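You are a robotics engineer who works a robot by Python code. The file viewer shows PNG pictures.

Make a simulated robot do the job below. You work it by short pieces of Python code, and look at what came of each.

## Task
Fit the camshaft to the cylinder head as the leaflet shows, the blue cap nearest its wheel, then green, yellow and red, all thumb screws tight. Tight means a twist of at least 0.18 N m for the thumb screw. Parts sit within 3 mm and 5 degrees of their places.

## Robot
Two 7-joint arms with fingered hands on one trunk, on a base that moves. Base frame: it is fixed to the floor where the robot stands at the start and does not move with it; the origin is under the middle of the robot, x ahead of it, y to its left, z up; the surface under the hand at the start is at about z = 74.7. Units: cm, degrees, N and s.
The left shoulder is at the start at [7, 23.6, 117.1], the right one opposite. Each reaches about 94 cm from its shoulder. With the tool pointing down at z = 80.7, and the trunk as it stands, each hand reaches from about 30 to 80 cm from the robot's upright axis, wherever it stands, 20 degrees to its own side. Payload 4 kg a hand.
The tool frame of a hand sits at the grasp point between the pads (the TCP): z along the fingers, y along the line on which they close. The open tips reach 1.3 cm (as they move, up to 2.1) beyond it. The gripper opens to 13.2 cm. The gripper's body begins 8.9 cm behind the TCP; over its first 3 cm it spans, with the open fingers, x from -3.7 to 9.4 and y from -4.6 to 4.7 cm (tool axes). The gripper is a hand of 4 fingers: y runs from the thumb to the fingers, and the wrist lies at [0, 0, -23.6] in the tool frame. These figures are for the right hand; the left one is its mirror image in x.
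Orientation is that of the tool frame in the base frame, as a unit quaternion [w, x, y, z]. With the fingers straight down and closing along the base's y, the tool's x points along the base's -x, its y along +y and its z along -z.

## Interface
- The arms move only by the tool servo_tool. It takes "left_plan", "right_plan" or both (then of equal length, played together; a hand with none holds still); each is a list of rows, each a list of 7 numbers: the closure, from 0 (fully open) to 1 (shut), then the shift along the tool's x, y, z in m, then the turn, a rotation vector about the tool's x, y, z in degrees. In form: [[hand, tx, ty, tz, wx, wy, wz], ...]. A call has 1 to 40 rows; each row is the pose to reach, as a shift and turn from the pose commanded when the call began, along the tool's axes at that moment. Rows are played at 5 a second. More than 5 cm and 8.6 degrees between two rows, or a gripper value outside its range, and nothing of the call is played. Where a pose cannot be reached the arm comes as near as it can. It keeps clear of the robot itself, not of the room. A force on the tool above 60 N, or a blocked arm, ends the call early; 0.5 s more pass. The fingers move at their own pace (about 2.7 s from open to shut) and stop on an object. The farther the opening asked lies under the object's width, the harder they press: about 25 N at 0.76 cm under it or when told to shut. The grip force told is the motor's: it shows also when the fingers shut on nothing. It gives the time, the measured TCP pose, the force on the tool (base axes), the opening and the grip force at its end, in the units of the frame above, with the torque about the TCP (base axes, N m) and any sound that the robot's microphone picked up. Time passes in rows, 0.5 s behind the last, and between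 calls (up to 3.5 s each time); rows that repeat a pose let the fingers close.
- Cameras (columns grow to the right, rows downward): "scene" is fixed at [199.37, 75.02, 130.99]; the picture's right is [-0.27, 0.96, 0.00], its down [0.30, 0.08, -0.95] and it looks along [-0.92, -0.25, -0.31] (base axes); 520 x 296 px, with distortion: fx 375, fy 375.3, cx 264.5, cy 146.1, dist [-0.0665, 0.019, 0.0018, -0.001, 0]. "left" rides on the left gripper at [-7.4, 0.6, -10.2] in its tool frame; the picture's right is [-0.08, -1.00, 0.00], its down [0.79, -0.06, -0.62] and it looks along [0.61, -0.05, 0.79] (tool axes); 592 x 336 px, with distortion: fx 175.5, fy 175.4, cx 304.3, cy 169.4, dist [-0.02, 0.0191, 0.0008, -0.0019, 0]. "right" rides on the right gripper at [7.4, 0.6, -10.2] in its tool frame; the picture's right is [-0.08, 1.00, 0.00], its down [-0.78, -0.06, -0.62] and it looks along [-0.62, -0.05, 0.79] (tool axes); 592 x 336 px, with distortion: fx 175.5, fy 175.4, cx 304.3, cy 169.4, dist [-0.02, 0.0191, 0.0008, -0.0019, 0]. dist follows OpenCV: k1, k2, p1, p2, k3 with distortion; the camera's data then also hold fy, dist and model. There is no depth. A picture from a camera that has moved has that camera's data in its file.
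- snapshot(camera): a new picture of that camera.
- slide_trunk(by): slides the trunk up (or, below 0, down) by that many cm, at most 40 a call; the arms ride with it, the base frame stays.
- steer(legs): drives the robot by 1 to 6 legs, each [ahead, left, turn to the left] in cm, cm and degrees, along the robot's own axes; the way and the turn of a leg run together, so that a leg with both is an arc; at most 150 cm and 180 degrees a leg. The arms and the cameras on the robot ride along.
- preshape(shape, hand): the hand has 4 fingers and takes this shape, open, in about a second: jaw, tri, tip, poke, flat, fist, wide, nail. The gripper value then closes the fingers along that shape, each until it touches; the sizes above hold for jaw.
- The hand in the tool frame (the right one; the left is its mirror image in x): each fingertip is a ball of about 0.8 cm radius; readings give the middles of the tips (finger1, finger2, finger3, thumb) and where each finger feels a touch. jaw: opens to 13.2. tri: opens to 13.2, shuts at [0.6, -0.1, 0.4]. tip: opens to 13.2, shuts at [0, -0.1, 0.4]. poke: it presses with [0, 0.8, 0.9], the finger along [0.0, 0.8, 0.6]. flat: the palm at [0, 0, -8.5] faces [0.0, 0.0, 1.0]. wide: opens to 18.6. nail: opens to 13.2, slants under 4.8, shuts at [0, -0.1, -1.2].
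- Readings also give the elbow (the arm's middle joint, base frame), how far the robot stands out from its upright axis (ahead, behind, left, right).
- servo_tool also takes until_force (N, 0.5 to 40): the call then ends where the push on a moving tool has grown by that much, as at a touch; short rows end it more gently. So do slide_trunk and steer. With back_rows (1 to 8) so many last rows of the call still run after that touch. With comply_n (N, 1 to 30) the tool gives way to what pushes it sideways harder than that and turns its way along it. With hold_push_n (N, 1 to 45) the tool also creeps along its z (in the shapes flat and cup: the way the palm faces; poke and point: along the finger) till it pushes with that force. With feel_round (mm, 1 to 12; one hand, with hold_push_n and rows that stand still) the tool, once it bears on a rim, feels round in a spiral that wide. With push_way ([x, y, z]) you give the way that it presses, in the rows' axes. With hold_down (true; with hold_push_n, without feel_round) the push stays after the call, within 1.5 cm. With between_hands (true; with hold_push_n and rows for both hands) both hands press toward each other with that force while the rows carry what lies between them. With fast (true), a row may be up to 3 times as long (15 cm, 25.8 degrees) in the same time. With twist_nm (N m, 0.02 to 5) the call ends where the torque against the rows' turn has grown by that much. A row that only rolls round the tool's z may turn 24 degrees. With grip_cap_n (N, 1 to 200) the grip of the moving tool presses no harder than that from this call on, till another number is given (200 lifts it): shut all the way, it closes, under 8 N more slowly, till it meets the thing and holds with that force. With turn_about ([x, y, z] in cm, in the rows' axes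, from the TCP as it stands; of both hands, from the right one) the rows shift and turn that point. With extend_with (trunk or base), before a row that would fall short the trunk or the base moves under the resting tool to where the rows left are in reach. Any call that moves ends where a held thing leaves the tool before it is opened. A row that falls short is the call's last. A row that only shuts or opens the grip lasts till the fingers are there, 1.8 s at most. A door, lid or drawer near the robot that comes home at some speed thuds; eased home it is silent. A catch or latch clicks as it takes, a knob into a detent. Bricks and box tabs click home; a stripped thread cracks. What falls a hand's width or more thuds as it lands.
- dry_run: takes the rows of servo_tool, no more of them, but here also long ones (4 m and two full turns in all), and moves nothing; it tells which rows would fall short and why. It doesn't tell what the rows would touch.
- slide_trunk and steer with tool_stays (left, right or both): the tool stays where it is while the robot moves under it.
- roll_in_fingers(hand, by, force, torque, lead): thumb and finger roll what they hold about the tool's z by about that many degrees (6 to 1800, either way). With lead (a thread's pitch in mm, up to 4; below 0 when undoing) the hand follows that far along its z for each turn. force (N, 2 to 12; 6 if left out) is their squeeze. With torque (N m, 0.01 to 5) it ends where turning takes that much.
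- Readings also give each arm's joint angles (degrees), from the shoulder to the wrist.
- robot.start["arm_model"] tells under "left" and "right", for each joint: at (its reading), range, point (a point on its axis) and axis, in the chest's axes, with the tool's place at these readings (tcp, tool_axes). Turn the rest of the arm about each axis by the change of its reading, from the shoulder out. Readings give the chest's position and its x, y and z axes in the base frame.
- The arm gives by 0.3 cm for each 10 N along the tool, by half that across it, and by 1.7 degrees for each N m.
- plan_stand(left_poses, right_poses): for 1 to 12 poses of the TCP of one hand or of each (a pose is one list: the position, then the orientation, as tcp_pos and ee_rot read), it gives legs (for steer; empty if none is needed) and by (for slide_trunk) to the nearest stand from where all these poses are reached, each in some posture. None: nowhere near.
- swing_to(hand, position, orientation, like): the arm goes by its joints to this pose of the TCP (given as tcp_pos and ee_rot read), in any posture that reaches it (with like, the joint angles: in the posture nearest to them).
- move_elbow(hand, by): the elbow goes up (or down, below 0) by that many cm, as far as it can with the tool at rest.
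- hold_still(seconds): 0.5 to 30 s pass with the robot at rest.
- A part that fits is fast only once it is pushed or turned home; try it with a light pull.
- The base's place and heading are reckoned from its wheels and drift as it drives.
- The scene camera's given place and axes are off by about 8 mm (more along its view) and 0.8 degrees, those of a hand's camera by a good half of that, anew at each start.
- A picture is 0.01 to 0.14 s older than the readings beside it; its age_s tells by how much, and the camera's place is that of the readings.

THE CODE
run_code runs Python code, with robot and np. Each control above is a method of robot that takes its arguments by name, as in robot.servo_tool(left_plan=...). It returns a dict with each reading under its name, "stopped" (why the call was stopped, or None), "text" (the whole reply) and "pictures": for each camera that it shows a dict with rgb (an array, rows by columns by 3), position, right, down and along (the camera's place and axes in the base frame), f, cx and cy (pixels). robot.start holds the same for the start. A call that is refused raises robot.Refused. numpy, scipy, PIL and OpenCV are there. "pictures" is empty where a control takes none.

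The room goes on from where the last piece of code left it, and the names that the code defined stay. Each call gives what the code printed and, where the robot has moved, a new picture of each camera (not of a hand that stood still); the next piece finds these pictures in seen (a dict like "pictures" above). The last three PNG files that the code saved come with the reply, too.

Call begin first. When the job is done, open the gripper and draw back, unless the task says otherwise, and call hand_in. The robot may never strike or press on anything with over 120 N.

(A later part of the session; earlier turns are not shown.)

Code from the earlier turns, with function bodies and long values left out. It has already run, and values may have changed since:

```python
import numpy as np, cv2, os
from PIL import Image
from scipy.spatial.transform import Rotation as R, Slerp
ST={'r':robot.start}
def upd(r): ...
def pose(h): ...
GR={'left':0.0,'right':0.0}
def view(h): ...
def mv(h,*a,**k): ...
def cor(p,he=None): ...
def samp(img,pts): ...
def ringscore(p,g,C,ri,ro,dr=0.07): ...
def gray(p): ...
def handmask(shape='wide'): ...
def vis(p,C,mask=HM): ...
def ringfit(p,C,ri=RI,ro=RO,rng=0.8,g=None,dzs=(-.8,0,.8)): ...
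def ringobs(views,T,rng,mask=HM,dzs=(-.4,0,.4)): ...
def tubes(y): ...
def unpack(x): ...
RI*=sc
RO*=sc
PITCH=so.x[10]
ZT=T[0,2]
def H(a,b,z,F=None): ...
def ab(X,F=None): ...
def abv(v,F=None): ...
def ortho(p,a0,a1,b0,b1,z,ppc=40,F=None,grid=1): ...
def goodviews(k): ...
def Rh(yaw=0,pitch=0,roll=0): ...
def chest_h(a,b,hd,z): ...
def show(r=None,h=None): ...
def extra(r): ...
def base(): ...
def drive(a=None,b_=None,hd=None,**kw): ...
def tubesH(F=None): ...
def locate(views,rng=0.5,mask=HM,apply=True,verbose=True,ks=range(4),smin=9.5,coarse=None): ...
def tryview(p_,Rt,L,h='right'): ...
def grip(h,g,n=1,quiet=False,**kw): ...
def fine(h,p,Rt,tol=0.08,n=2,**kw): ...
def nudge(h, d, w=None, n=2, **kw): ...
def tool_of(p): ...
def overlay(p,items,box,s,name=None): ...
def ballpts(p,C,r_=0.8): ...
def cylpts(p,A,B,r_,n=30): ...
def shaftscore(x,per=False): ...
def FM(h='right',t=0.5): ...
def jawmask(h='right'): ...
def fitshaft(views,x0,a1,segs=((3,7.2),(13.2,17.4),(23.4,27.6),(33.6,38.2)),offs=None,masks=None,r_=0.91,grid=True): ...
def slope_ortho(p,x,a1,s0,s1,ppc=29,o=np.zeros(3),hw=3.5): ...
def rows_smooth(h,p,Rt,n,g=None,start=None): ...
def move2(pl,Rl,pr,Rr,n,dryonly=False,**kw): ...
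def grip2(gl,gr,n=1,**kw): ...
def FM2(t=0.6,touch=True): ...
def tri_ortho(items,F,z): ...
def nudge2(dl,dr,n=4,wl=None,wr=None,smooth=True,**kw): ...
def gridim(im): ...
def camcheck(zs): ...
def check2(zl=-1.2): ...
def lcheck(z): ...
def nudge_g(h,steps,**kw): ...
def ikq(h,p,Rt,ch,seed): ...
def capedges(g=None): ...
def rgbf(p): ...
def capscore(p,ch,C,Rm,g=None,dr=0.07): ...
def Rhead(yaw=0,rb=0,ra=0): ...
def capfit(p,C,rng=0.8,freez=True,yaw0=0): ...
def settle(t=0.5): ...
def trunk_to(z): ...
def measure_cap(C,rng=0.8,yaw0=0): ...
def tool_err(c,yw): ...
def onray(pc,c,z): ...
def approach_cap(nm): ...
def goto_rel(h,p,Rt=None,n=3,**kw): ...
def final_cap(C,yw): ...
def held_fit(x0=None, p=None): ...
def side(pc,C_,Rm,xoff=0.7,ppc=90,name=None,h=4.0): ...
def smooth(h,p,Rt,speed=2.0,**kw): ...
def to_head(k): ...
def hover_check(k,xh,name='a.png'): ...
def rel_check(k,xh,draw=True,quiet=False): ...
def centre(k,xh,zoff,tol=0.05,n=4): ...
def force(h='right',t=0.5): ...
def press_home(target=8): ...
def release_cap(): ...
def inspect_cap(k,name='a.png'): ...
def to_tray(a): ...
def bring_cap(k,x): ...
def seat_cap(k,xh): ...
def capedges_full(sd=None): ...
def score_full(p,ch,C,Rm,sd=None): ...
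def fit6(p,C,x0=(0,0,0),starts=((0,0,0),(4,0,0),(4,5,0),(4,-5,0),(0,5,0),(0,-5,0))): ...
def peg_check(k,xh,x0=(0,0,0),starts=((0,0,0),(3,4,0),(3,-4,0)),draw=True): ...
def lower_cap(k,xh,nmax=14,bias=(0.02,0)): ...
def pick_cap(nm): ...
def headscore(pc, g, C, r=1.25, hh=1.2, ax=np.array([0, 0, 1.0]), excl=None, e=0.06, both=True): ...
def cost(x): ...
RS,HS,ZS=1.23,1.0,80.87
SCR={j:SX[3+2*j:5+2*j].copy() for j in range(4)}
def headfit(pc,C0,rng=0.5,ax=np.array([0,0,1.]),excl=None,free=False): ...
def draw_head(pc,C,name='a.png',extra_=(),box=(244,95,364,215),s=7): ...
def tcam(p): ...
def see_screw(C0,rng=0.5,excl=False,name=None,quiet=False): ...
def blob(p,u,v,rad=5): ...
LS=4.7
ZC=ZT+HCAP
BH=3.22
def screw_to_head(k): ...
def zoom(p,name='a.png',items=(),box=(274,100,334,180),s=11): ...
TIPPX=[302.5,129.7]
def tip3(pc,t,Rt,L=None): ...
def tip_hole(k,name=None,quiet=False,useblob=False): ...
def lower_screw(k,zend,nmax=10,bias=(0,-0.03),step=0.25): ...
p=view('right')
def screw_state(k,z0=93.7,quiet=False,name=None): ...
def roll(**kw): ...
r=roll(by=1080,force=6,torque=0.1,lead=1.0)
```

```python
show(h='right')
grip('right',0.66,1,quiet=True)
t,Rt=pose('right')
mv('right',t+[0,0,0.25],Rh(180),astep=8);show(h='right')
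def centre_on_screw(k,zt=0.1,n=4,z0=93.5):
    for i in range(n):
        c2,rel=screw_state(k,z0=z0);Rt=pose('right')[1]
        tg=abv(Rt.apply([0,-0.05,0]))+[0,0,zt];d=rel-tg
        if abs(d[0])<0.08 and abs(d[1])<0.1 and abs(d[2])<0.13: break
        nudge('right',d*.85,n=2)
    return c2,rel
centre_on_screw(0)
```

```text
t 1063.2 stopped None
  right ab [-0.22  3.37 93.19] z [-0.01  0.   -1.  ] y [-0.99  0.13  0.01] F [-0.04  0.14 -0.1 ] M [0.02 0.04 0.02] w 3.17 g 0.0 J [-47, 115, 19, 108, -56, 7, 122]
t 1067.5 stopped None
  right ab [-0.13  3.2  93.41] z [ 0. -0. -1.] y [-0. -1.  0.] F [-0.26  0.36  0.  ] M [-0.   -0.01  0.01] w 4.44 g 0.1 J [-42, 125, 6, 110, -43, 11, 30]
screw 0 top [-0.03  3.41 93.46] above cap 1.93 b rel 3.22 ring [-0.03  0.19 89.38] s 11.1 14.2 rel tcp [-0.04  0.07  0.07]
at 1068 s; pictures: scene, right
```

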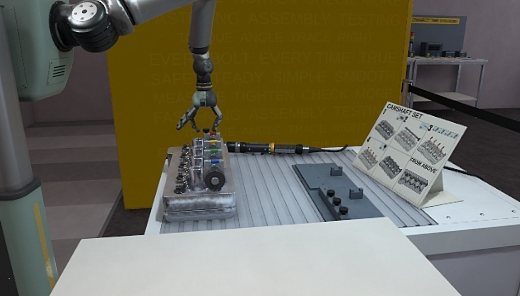

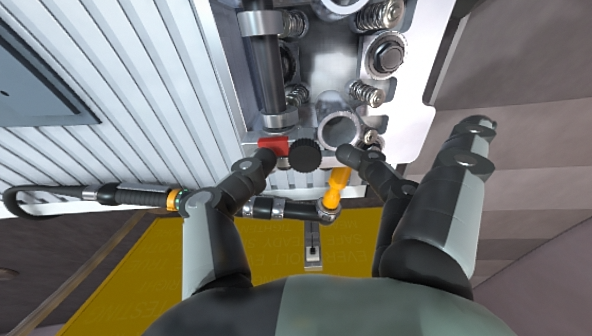

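```python
def torque(n=4):
    Ms=[];Fs=[]
    for i in range(n):
        f,m=force(t=0.5);Ms.append(m);Fs.append(f)
    return np.mean(Fs,0),np.mean(Ms,0)
def yaw_now():
    y=abv(pose('right')[1].apply([0,1,0]));return np.degrees(np.arctan2(-y[0],-y[1]))
def twist(deg,**kw):
    n=max(1,int(np.ceil(abs(deg)/3)))
    return upd(robot.servo_tool(right_plan=[[float(GR['right']),0,0,0,0,0,float(deg*i/n)] for i in range(1,n+1)],**kw))
f0,m0=torque(6);print('zero',f0,m0)
grip('right',1.0,1,grip_cap_n=25);f,m=torque();print('gripped',f,m,ST['r']['right_grasp_force'])
ims=[]
for i in range(8):
    r=twist(4,twist_nm=0.2);f,m=torque(3)
    print(round(yaw_now(),1),'F',f,'Mz',round(m[2],3),'w',ST['r']['right_gripper_width'],ST['r']['right_grasp_force'],r['stopped'],ST['r'].get('right_touch'))
    if 'heard' in r['text']: extra(r);break
    if m[2]-m0[2]>0.235: break
p=view('right');_=zoom(p)
```

```text
zero [-0.13 -0.53 -0.02] [-0.01  0.    0.  ]
g 1.0 w 2.25 f 25.4 [[2.22, 8.8, -0.09], [0.02, 1.76, 0.44], [-2.28, 9.11, -0.29], [-0.03, -1.99, 0.36]]
  >> right_touch: [-, [0.04, 1.32, 0.46], -, [-0.08, -1.27, 0.28]]
gripped [-0.07  0.4   0.15] [-0.03  0.   -0.04] 24.8
3.9 F [0.93 0.26 0.1 ] Mz 0.063 w 2.24 24.7 None [None, [0.12, 1.33, 0.37], None, [-0.1, -1.22, 0.29]]
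7.7 F [ 1.18 -2.77 -2.7 ] Mz 0.147 w 2.19 24.2 None [None, [0.01, 1.29, 0.36], None, [-0.15, -1.36, 0.3]]
12.0 F [ 1.4  -1.27 -3.23] Mz 0.127 w 2.18 25.3 None [None, [0.03, 1.33, 0.5], None, [-0.13, -1.32, 0.32]]
15.6 F [ 1.99 -0.59 -2.9 ] Mz 0.133 w 2.18 24.6 None [None, [-0.01, 1.27, 0.53], None, [0.0, -1.26, 0.3]]
19.9 F [ 1.4  -0.92 -3.13] Mz 0.15 w 2.18 24.1 None [None, [-0.04, 1.36, 0.49], None, [0.0, -1.33, 0.28]]
23.8 F [ 2.47 -1.18 -3.17] Mz 0.2 w 2.18 24.7 None [None, [0.09, 1.3, 0.46], None, [-0.03, -1.26, 0.29]]
27.8 F [ 2.11 -0.58 -2.7 ] Mz 0.193 w 2.18 24.9 None [None, [-0.04, 1.3, 0.4], None, [0.01, -1.25, 0.35]]
31.7 F [-0.03  0.51  0.13] Mz 0.197 w 2.22 24.9 None [None, [-0.03, 1.33, 0.36], None, [0.02, -1.31, 0.25]]
at 1093 s; pictures: scene, right, a.png
```

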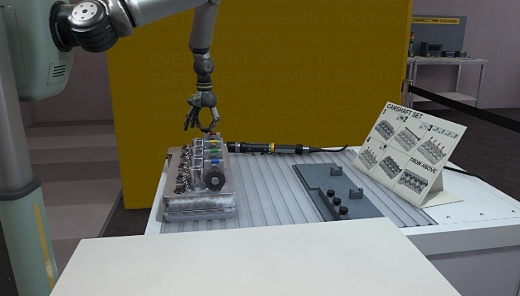

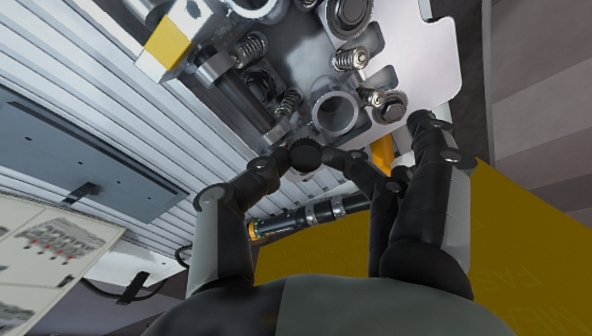

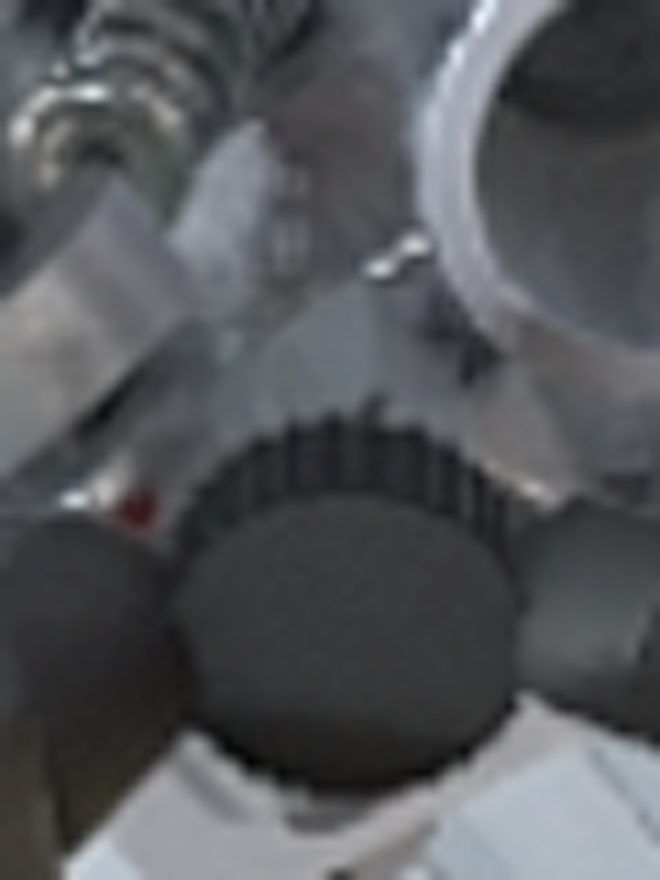

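```python
ims=[zoom(view('right'),None,box=(286,132,326,152),s=12)]
for i in range(6):
    r=twist(4,twist_nm=0.2);f,m=torque(5)
    print(round(yaw_now(),1),'F',f,'Mz',round(m[2],3),'w',ST['r']['right_gripper_width'],ST['r']['right_grasp_force'],r['stopped'],ST['r'].get('right_touch'))
    ims.append(zoom(view('right'),None,box=(286,132,326,152),s=12))
    if 'heard' in r['text']: extra(r);break
    if m[2]>0.255: break
im=np.vstack(ims);Image.fromarray(np.clip(im*2.0,0,255).astype(np.uint8)).save('a.png')
```

```text
35.6 F [-1.    0.03 -0.16] Mz 0.196 w 2.22 24.9 None [None, [0.02, 1.29, 0.35], None, [-0.04, -1.32, 0.32]]
39.5 F [-1.26  0.23 -2.76] Mz 0.22 w 2.21 25.3 None [None, [0.02, 1.31, 0.36], None, [0.08, -1.28, 0.28]]
43.4 F [-1.25  0.8  -0.42] Mz 0.212 w 2.22 25.7 None [None, [-0.04, 1.29, 0.47], None, [0.01, -1.3, 0.31]]
47.4 F [ 0.9  -0.52 -0.14] Mz 0.22 w 2.22 24.9 None [None, [-0.08, 1.27, 0.43], None, [0.05, -1.27, 0.31]]
51.7 F [1.47 1.85 0.18] Mz 0.248 w 2.24 25.8 None [None, [0.01, 1.12, 0.39], None, [0.0, -1.39, 0.33]]
55.7 F [-3.1   0.3   0.02] Mz 0.268 w 2.24 24.7 None [None, [-0.04, 1.24, 0.39], None, [0.05, -1.27, 0.37]]
at 1113 s; pictures: scene, right, a.png
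```

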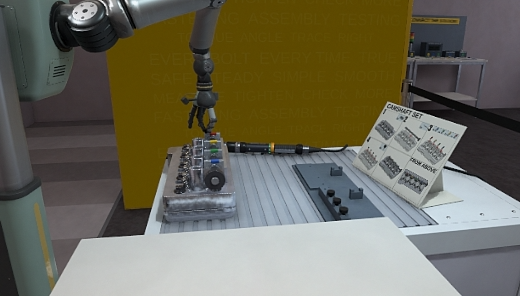

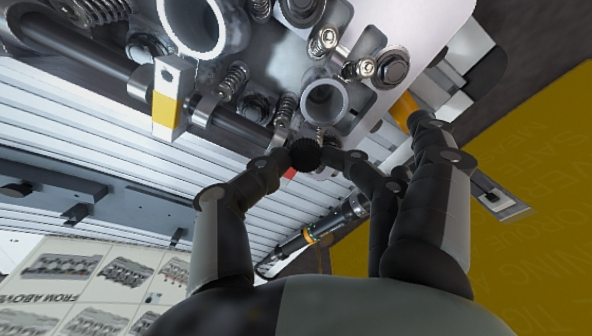

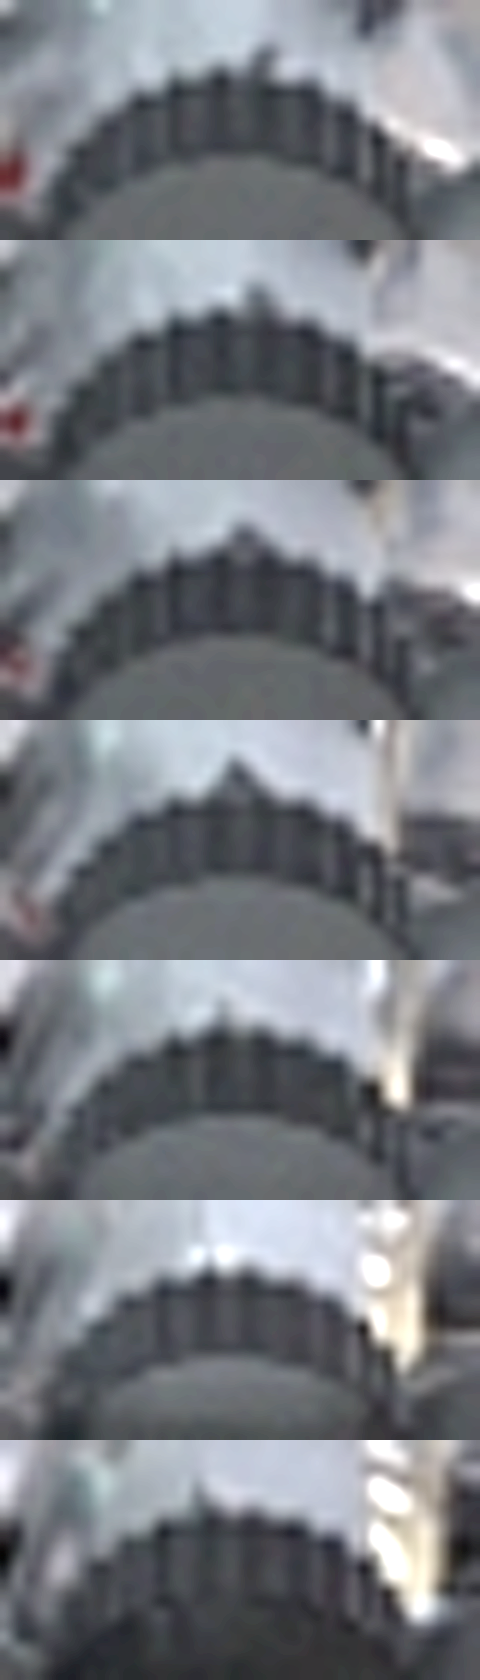

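```python
TORQ={0:0.26}
def leave_screw(k):
    grip('right',0.64,1,quiet=True);f,m=force();print('open',f,m,ST['r']['right_gripper_width'])
    nudge('right',[0,0,3.0],n=4)
    mv('right',H(k*PITCH,BH+1,100),Rh(180),astep=8)
def to_rack(j):
    a=ab(pose('right')[0])[0]
    smooth('right',H((a+SCR[j][0])/2,21,102),Rh(180),3)
    smooth('right',H(SCR[j][0],39,ST['r']['chest position'][2]-24.5),Rh(180),3)
    trunk_to(110)
    smooth('right',H(*SCR[j],83.6),Rh(180),2);show(h='right')
TG=np.array([0,0.05,0.1])
def straddle(j):
    C,rel,pc=see_screw(H(*SCR[j],ZS))
    nudge('right',[rel[0]-TG[0],rel[1]-TG[1],-1.2],n=4)
    C,rel,pc=see_screw(C)
    r=nudge('right',rel-TG,n=5,until_force=4)
    if r['stopped']: show(r,'right');raise RuntimeError('touch')
    for i in range(5):
        C,rel,pc=see_screw(C,0.3,name='a.png');d=rel-TG
        if abs(d[0])<0.07 and abs(d[1])<0.1 and abs(d[2])<0.12: break
        nudge('right',d*.85,n=2)
    return C
leave_screw(0);to_rack(1);C=straddle(1)
```

```text
open [ 0.32  0.17 -0.4 ] [-0.    0.04  0.02] 4.81
t 1129.4 stopped None
  right ab [35.37 42.16 83.41] z [ 0.   -0.01 -1.  ] y [ 0.   -1.    0.01] F [-0.01 -0.45 -0.1 ] M [ 0.   -0.01  0.01] w 4.79 g 0.0 J [-16, 109, -60, 40, -31, 65, -29]
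head [35.61 42.2  80.87] 7.7 tcp [35.54 42.03 83.36] rel [ 0.07  0.17 -2.49]
head [35.61 42.18 80.87] 8.0 tcp [35.73 42.08 82.22] rel [-0.12  0.11 -1.35]
head [35.47 42.23 80.87] 8.1 tcp [35.59 42.24 80.95] rel [-0.13 -0.01 -0.08]
head [35.63 42.11 80.87] 7.9 tcp [35.56 41.99 80.65] rel [0.07 0.11 0.22]
at 1135 s; pictures: scene, right, left, a.png
```

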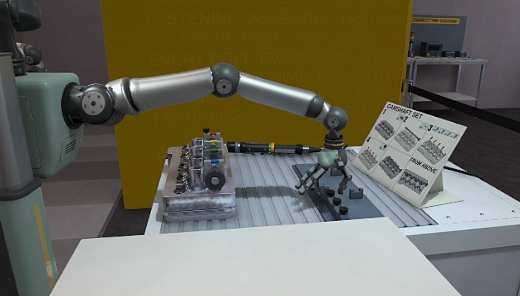

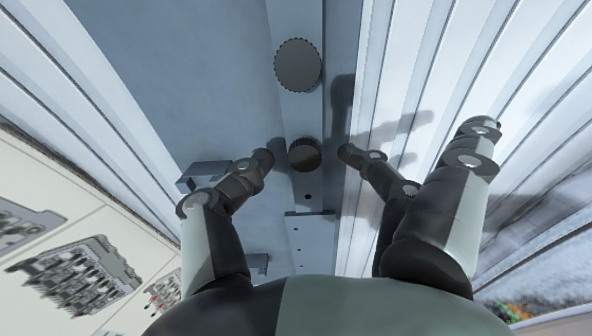

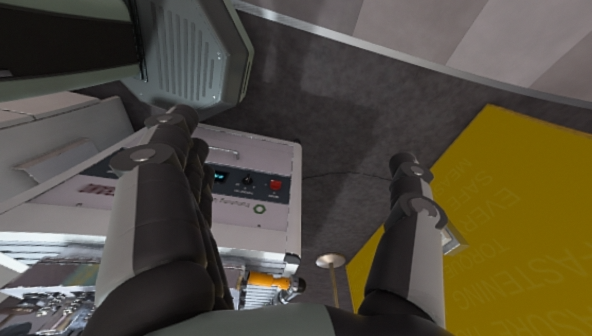

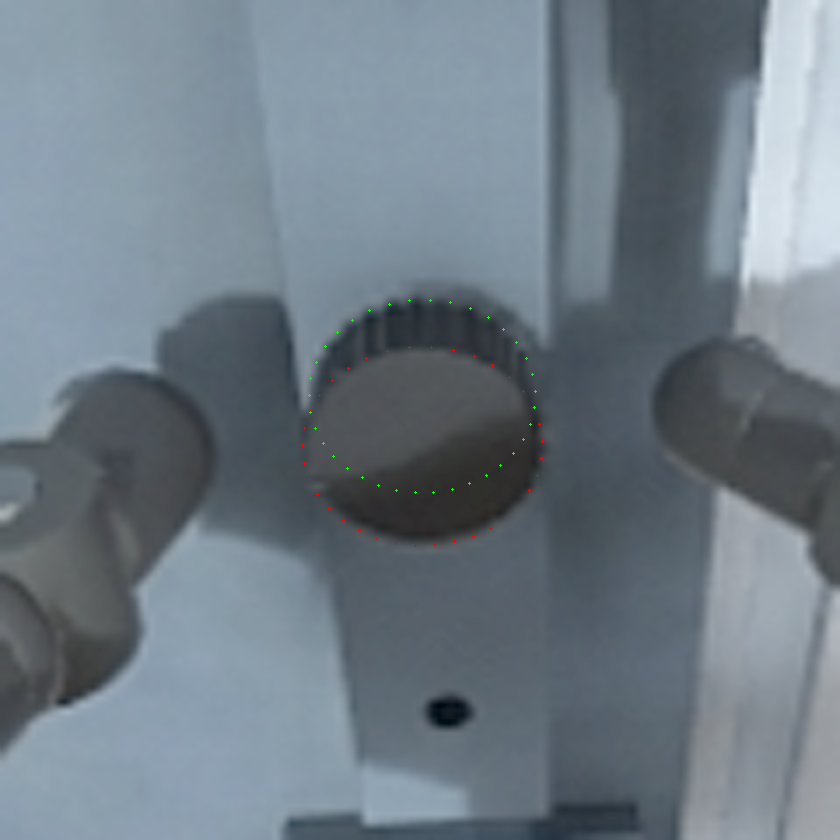

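```python
def take_screw():
    r=grip('right',1.0,1,grip_cap_n=14);f,m=force();print('closed F',f,m,ST['r']['right_gripper_width'])
    assert 2.0<ST['r']['right_gripper_width']<2.7
    for dz,n in ((1.5,8),(2.0,8),(3.0,5)):
        r=nudge('right',[0,0,dz],n=n,until_force=8)
        if r['stopped']: show(r,'right');raise RuntimeError('stuck')
    settle();show(h='right');p=view('right');zoom(p,'b.png')
    assert 2.0<ST['r']['right_gripper_width']<2.7
def screw_to_band(k):
    a=ab(pose('right')[0])[0]
    smooth('right',H(a,39,88),Rh(180),1.5)
    trunk_to(132)
    smooth('right',H((a+k*PITCH)/2,21,104),Rh(180),2.5)
    smooth('right',H(k*PITCH,7,101.5),Rh(180),2.5)
    smooth('right',H(k*PITCH+.65,5.45,98.3),Rh(180),1.5);settle();show(h='right')
def tip_pix(p):
    rgb=p['rgb'].astype(float);ch=np.stack([rgb[...,0]-rgb[...,1],rgb[...,2]-rgb[...,1]],-1);sat=np.linalg.norm(ch,axis=-1)
    bg=np.median(sat[125:128,298:308]);fg=np.min(sat[131:135,300:306]);w=np.clip((bg-sat)/(bg-fg),0,1)
    print(np.round(w[125:136,296:310],1));print(np.round(rgb[125:136,296:310].mean(2)).astype(int))
    top=[];u=302.5
    for it in range(2):
        ys=np.arange(125,135,.05);pr=np.mean([samp(w,np.c_[0*ys+u+d,ys]) for d in (-.5,0,.5)],0);v=ys[np.argmax(pr>.5)]
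        xs=np.arange(296,309,.05);pr=samp(w,np.c_[xs,0*xs+v+2.2]);ii=np.where(pr>.5)[0];u=(xs[ii[0]]+xs[ii[-1]])/2;wd=xs[ii[-1]]-xs[ii[0]]
    print('tip',round(u,2),round(v,2),'width',round(wd,1));return [u,v]
take_screw();screw_to_band(1);p=view('right');_=zoom(p);tp=tip_pix(p)
```

```text
g 1.0 w 2.21 f 14.1 [[2.3, 9.84, -0.89], [-0.02, 1.72, 0.49], [-2.34, 9.77, -0.85], [0.01, -2.07, 0.35]]
  >> right_touch: [-, [0.04, 1.19, 0.54], -, [0.17, -1.39, 0.37]]
closed F [ 0.69  1.1  -0.3 ] [0.01 0.03 0.02] 2.21
t 1143.6 stopped None
  right ab [35.44 42.04 87.27] z [ 0.01  0.   -1.  ] y [ 0. -1. -0.] F [-0.45  0.01  0.6 ] M [-0.03  0.01  0.01] w 2.1 g 6.3 J [-14, 113, -62, 42, -32, 68, -30]
  >> right_touch: [-, [0.12, 1.24, 0.43], -, [0.04, -1.43, 0.31]]
t 1156.8 stopped None
  right ab [10.81  5.51 98.38] z [-0.    0.01 -1.  ] y [-0.   -1.   -0.01] F [ 0.6   0.93 -0.6 ] M [-0.01 -0.    0.01] w 2.17 g 6.2 J [3, 114, -28, 123, -56, 7, 19]
  >> right_touch: [-, [0.17, 1.18, 0.57], -, [0.08, -1.42, 0.2]]
[[0.  0.  0.  0.  0.  0.  0.  0.  0.  0.  0.  0.  0.  0. ]
 [0.  0.  0.  0.  0.  0.  0.  0.  0.  0.  0.  0.  0.  0. ]
 [0.  0.  0.  0.  0.  0.1 0.1 0.1 0.1 0.  0.  0.  0.  0. ]
 [0.  0.  0.  0.1 0.2 0.3 0.3 0.3 0.2 0.1 0.  0.  0.  0. ]
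 [0.  0.  0.  0.2 0.4 0.6 0.7 0.7 0.5 0.3 0.1 0.  0.  0. ]
 [0.  0.  0.1 0.3 0.6 0.9 1.  0.9 0.8 0.5 0.2 0.  0.  0.1]
 [0.  0.  0.1 0.4 0.7 1.  1.  1.  0.9 0.7 0.3 0.1 0.1 0.1]
 [0.  0.  0.1 0.4 0.8 1.  0.9 1.  1.  0.8 0.5 0.2 0.2 0.2]
 [0.2 0.2 0.3 0.5 0.9 1.  0.9 1.  1.  0.9 0.7 0.5 0.4 0.5]
 [0.5 0.5 0.6 0.8 0.9 1.  0.9 1.  1.  1.  0.9 0.8 0.8 0.8]
 [0.8 0.9 0.9 1.  1.  0.9 0.9 0.9 1.  1.  1.  1.  1.  1. ]]
[[176 176 174 175 174 176 175 174 174 172 171 170 171 169]
 [174 174 175 173 174 174 173 174 173 170 166 166 165 166]
 [174 174 174 174 175 177 179 178 176 170 163 161 160 162]
 [172 173 175 173 182 185 185 180 182 174 163 156 153 150]
 [170 172 174 177 198 157 113 113 134 166 166 155 146 136]
 [170 169 173 181 207 162 122 132 115 133 157 155 146 134]
 [169 168 173 182 203 177 121 124 112 112 147 159 145 137]
 [171 172 176 183 196 189 125 124 113 105 147 168 154 143]
 [179 178 179 181 197 197 125 120 112  97 112 118 102  83]
 [122 112 110 103 197 207 131 118 108  93  70  58  54  53]
 [ 90  78  77  77 198 211 135 118 106  94  76  64  63  66]]
tip 302.4 128.5 width 5.9
at 1157 s; pictures: scene, right, left, b.png, a.png
```

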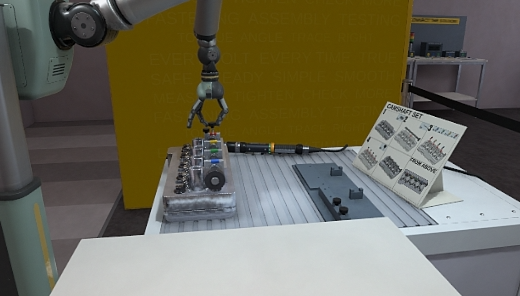

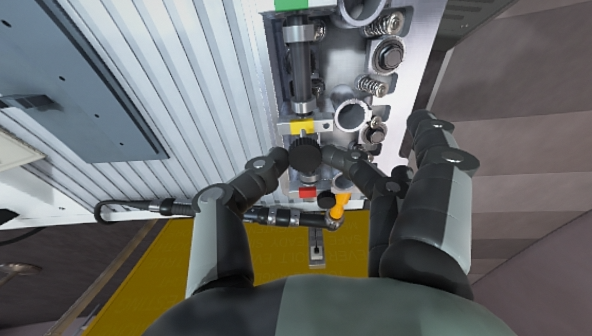

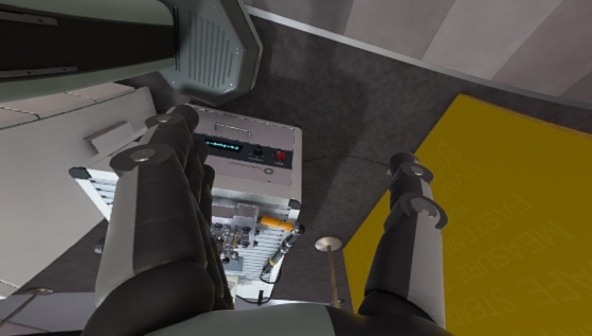

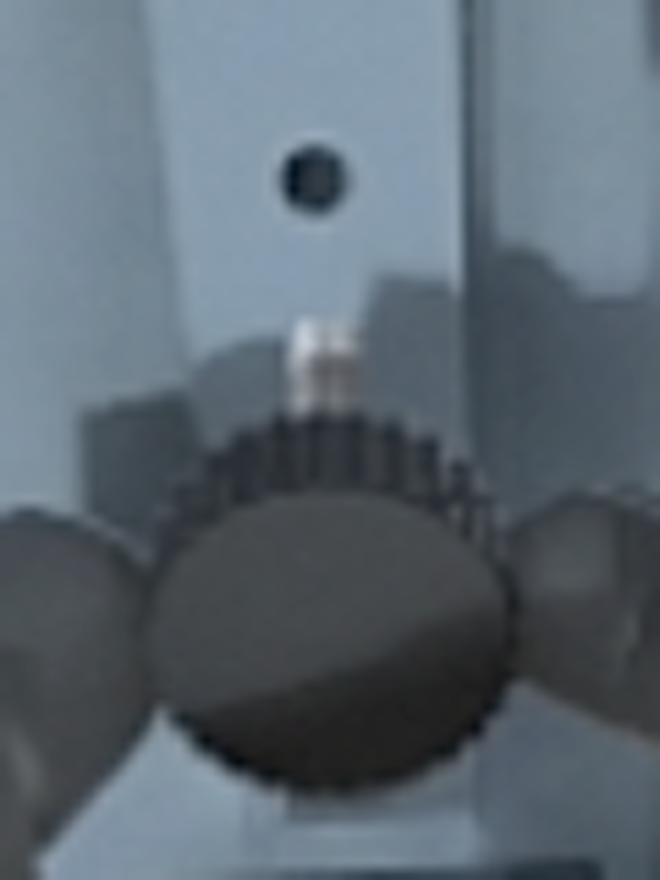

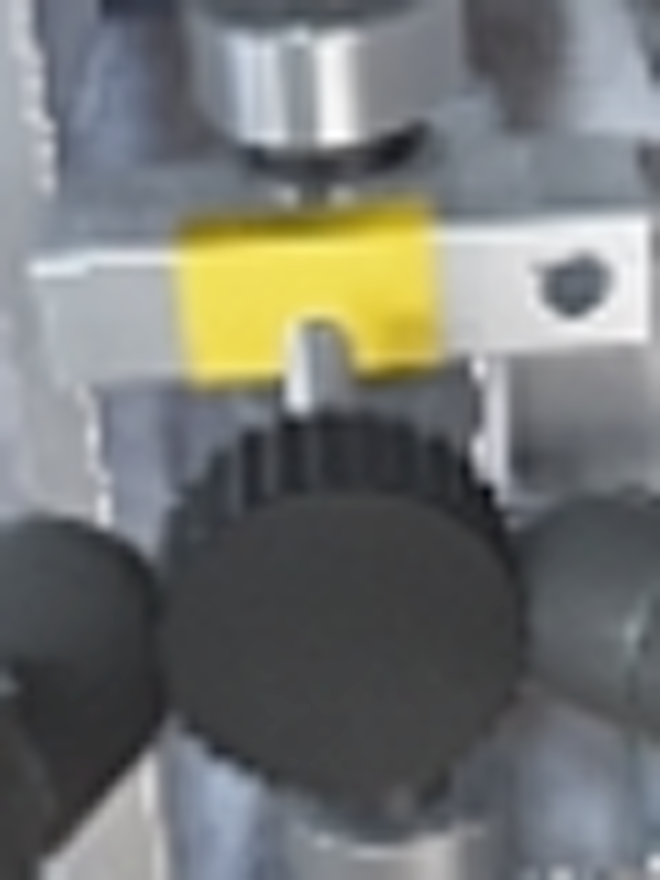

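```python
def prep_insert(k,tp,ztop):
    global TIPPX,LS
    TIPPX=list(tp);LS=4.7+0.04+ztop
    settle();p=view('right');pc=cor(p);t,Rt=tcam(p)
    T=Rt.inv().apply(tip3(pc,t,Rt)-t);C,s=headfit(pc,t+Rt.apply([0,-.15,ztop]),0.3,excl=Rt.apply([0,1,0]));Ct=Rt.inv().apply(C-t)
    ax=T-Ct;ax/=np.linalg.norm(ax);axh=abv(Rt.apply(ax));w=np.degrees(np.cross(axh,[0,0,-1]))
    print('tip in tool',T,'head',Ct,'axis',axh,'turn',w)
    w=np.clip(w*[0.8,0.5,0],-3,3)
    nudge('right',[-0.6,-2.3,0],w=w,n=6)
    for i in range(2):
        e,p=tip_hole(k,useblob=True)
        nudge('right',[-e[0],-e[1]-0.03,1.4-e[2]],n=3)
    e,p=tip_hole(k,'b.png',useblob=True)
prep_insert(1,tp,-0.16)
e,f=lower_screw(1,-0.35)
```

```text
tip in tool [ 0.12 -0.11  4.54] head [ 0.13  0.02 -0.16] axis [-0.01  0.03 -1.  ] turn [-1.94 -0.35 -0.  ]
  blob-capfit [ 0.   -0.04  0.  ] 6.4
tcp [10.46  2.96 98.23] cap [10.45  5.42 91.6 ] 0.7 7.2 tip-hole [ 0.15 -0.19  2.16]
  blob-capfit [-0.02 -0.05  0.  ] 6.7
tcp [10.32  3.23 97.62] cap [10.33  5.45 91.7 ] 0.6 7.3 tip-hole [ 0.15 -0.    1.55]
  blob-capfit [ 0.01 -0.05  0.  ] 6.6
tcp [10.    3.18 97.32] cap [10.28  5.39 91.63] 0.4 7.4 tip-hole [-0.11 -0.    1.25]
tip-hole [-0.11  0.    1.25] F [ 0.45 -0.01  0.1 ] w 2.17 6.2
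tip-hole [-0.07  0.07  0.93] F [ 0.51  0.75 -0.6 ] w 2.06 6.4
tip-hole [-0.07  0.06  0.59] F [ 0.45 -0.01  0.3 ] w 2.06 6.1
tip-hole [ 0.02 -0.07  0.37] F [ 0.48 -0.59  0.3 ] w 2.08 5.9
tip-hole [ 0.08 -0.19  0.13] F [-0.31  0.05 -0.2 ] w 2.08 6.1
tip-hole [0.05 0.03 0.15] F [ 0.33  0.62 -0.7 ] w 2.17 6.0
tip-hole [-0.14  0.01 -0.16] F [-0.61  0.55 -0.1 ] w 2.17 6.1
tip-hole [-0.1   0.02 -0.46] F [ 0.2  -1.12 -0.3 ] w 2.19 6.6
at 1179 s; pictures: scene, right, b.png, a.png
```

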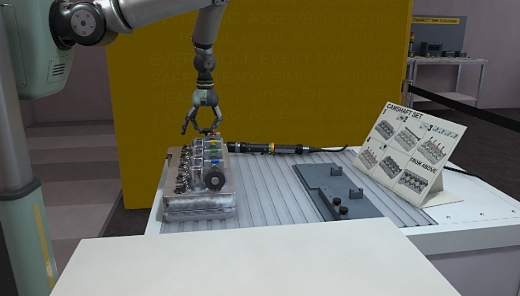

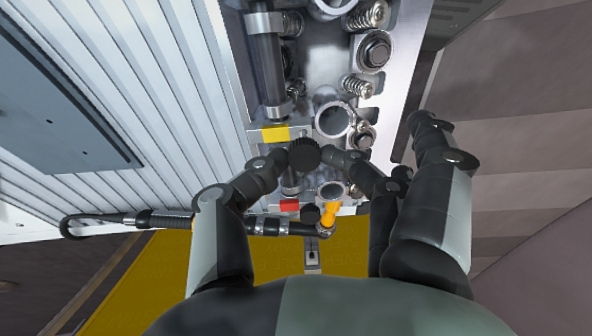

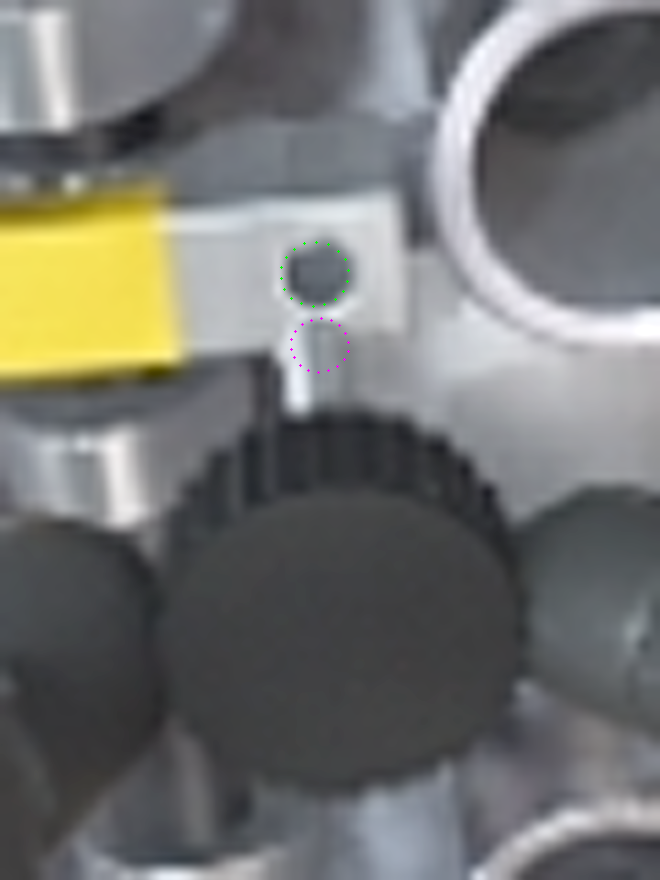

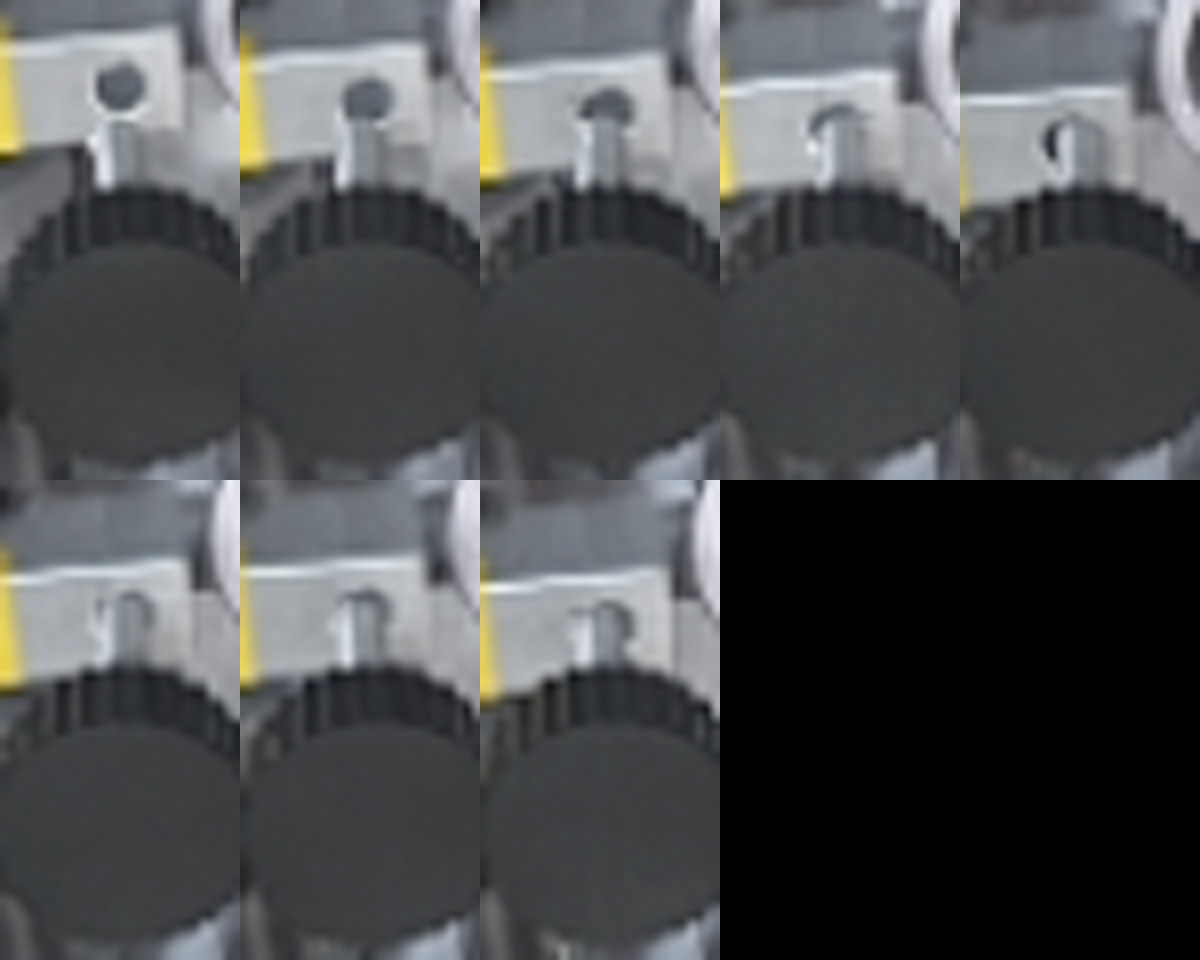

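```python
e,f=lower_screw(1,-2.6,nmax=12,bias=(0,-0.05),step=0.27)
show(h='right')
```

```text
tip-hole [-0.12  0.03 -0.46] F [-0.63 -0.34 -0.5 ] w 2.19 6.5
tip-hole [ 0.01 -0.06 -0.73] F [-0.68 -0.21 -0.4 ] w 2.19 5.9
tip-hole [-0.05 -0.06 -1.01] F [-0.71  0.15  0.1 ] w 2.19 6.5
tip-hole [-0.05 -0.07 -1.19] F [-0.06 -0.54  0.  ] w 2.19 5.8
tip-hole [-0.03 -0.04 -1.47] F [ 0.07  0.98 -0.4 ] w 2.19 6.7
tip-hole [-0.06 -0.08 -1.81] F [ 0.76 -0.06 -0.6 ] w 2.19 6.4
tip-hole [-0.08 -0.09 -2.07] F [-0.8  0.2 -0.4] w 2.19 6.0
tip-hole [ 0.06  0.03 -2.38] F [ 0.57 -0.64  4.3 ] w 2.23 14.1
t 1195.6 stopped None
  right ab [10.1   3.39 93.81] z [ 0.   -0.03 -1.  ] y [-0.01 -1.    0.03] F [ 0.57 -0.64  4.3 ] M [-0.   -0.02 -0.02] w 2.23 g 14.1 J [-6, 107, -22, 121, -58, 2, 19]
  >> right_touch: [-, [0.05, 1.1, 0.4], -, [0.1, -1.36, 0.31]]
at 1196 s; pictures: scene, right, a.png
```

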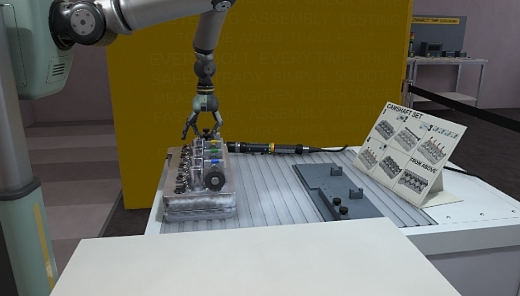

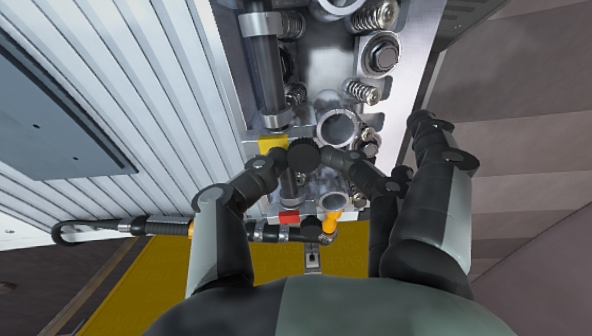

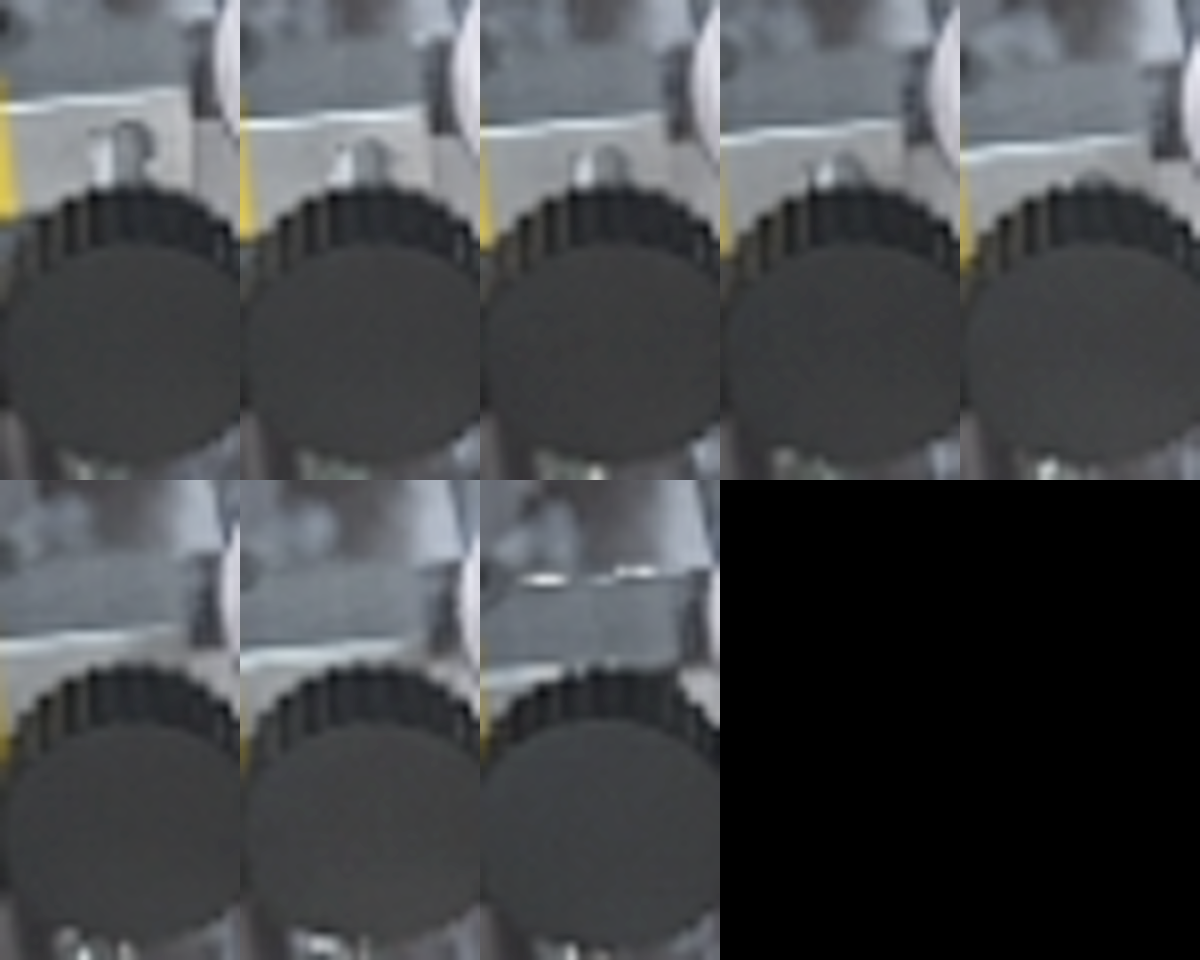

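```python
def screw_state(k,z0=93.7,quiet=False,name=None):
    settle();p=view('right');pc=cor(p);t,Rt=tcam(p)
    C,s=headfit(pc,H(k*PITCH,BH,z0),0.45)
    rg,sr=ringfit(pc,H(k*PITCH,0,ZT),RI,RO,0.35,None,(0,));rz=onray(pc,rg,ZT)
    o=ab(pc['position']);c=ab(C);tg=ab(rz)[:2]+[0,3.2];d=(c-o)[:2];lam=(tg-o[:2])@d/(d@d);c2=o+(c-o)*lam
    rel=c2-ab(t)
    if not quiet: print('screw',k,'top',c2,'above cap',round(c2[2]-ZC,2),'off axis',c2[:2]-tg,'ring',ab(rz),'s',round(s,1),round(sr,1),'rel tcp',rel)
    if name: draw_head(pc,C,name)
    return c2,rel
def set_yaw(y):
    # y: degrees clockwise from the usual hand direction
    mv('right',pose('right')[0],R.from_euler('z',-y,degrees=True)*Rh(180),astep=8)
r=roll(by=360,force=6,lead=1.0)
c2,rel=screw_state(1)
grip('right',0.66,1,quiet=True);set_yaw(-40);print(yaw_now());show(h='right')
centre_on_screw(1,z0=93.75)
_=screw_state(1,name='a.png')
```

```text
t 1224.2 tcp [10.17  3.33 93.46] stopped None w 3.11
  >> fingers rolled: 360.0
  >> strokes: 4
screw 1 top [10.28  3.08 93.76] above cap 2.24 off axis [-0.   -0.01] ring [10.28 -0.11 89.38] s 9.3 14.2 rel tcp [ 0.03 -0.05  0.41]
-40.056481426672015
t 1227.1 stopped None
  right ab [10.2   3.33 93.34] z [ 0. -0. -1.] y [ 0.64 -0.77  0.  ] F [-0.18 -0.13 -0.3 ] M [0.02 0.04 0.01] w 4.31 g 0.2 J [0, 102, -24, 121, -62, -2, -22]
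screw 1 top [ 9.96  3.07 93.77] above cap 2.24 off axis [-0.06  0.08] ring [10.02 -0.22 89.38] s 9.1 12.1 rel tcp [-0.16 -0.21  0.24]
screw 1 top [10.24  3.29 93.73] above cap 2.2 off axis [-0.02  0.03] ring [10.26  0.06 89.38] s 9.2 12.0 rel tcp [0.13 0.1  0.22]
screw 1 top [10.25  3.29 93.74] above cap 2.21 off axis [-0.01  0.02] ring [10.27  0.07 89.38] s 9.5 12.4 rel tcp [0.01 0.06 0.19]
screw 1 top [10.25  3.28 93.75] above cap 2.22 off axis [-0.03  0.03] ring [10.28  0.04 89.38] s 9.4 12.4 rel tcp [0.01 0.07 0.2 ]
at 1231 s; pictures: scene, right, a.png
```

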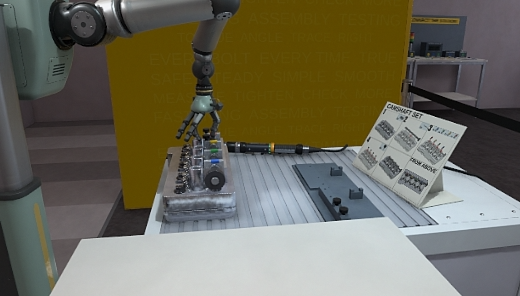

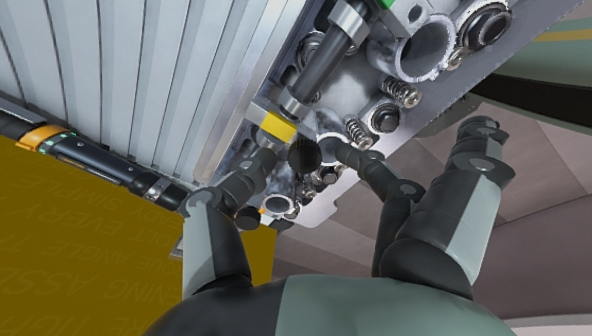

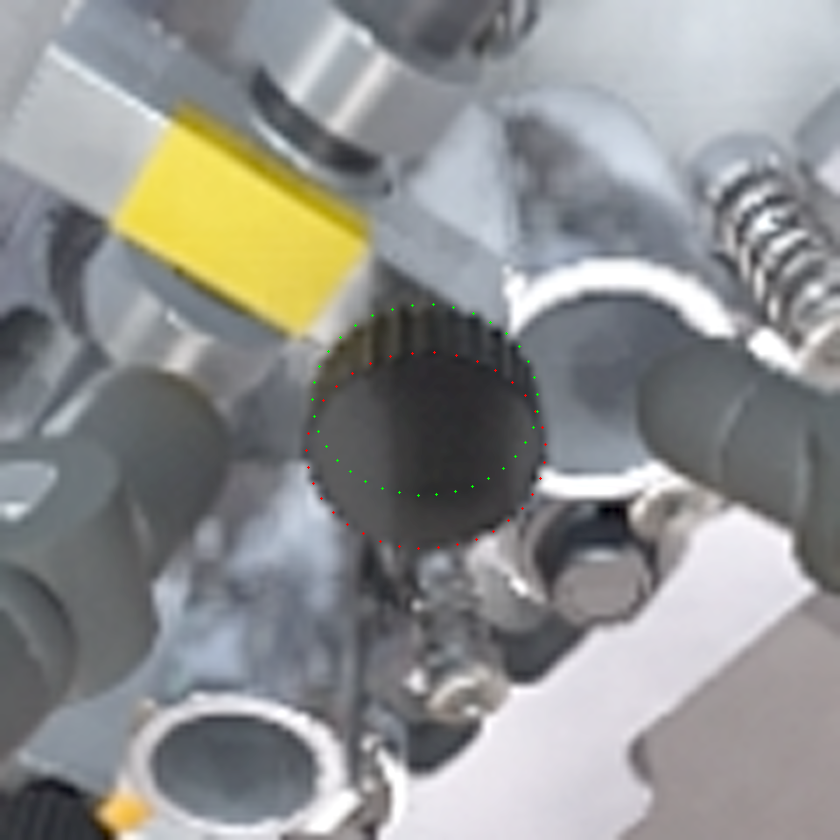

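```python
r=roll(by=720,force=6,lead=1.0);print(yaw_now())
centre_on_screw(1,z0=93.6)
r=roll(by=480,force=6,lead=1.0);print(yaw_now())
_=screw_state(1,z0=93.5,name='a.png')
```

```text
t 1284.0 tcp [10.12  3.33 93.49] stopped None w 2.83
  >> fingers rolled: 720.0
  >> strokes: 7
-22.790249180376474
screw 1 top [10.12  3.29 93.62] above cap 2.09 off axis [-0.01  0.03] ring [10.13  0.05 89.38] s 9.8 14.1 rel tcp [-0.03 -0.06  0.02]
screw 1 top [10.12  3.28 93.62] above cap 2.09 off axis [-0.01  0.03] ring [10.13  0.05 89.38] s 9.4 13.5 rel tcp [-0.03 -0.06  0.02]
screw 1 top [10.13  3.23 93.63] above cap 2.1 off axis [-0.  0.] ring [10.14  0.03 89.38] s 9.7 14.4 rel tcp [0.1  0.06 0.16]
screw 1 top [10.1   3.2  93.58] above cap 2.05 off axis [ 0. -0.] ring [10.1   0.   89.38] s 9.2 14.3 rel tcp [-0.06  0.09  0.06]
t 1379.6 tcp [11.24  3.44 93.75] stopped it turns too hard, or the strokes slip, at about 0.22 N m w 13.2
  >> right_touch: [-, -, [-2.47, 9.84, 0.06], -]
  >> fingers rolled: 440.0
  >> strokes: 7
  >> stopped: it turns too hard, or the strokes slip, at about 0.22 N m
76.34289457943305
screw 1 top [10.28  3.31 93.5 ] above cap 1.97 off axis [-0.02 -0.  ] ring [10.31  0.12 89.38] s 9.5 14.3 rel tcp [-1.38 -0.03 -0.23]
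at 1380 s; pictures: scene, right, a.png
```

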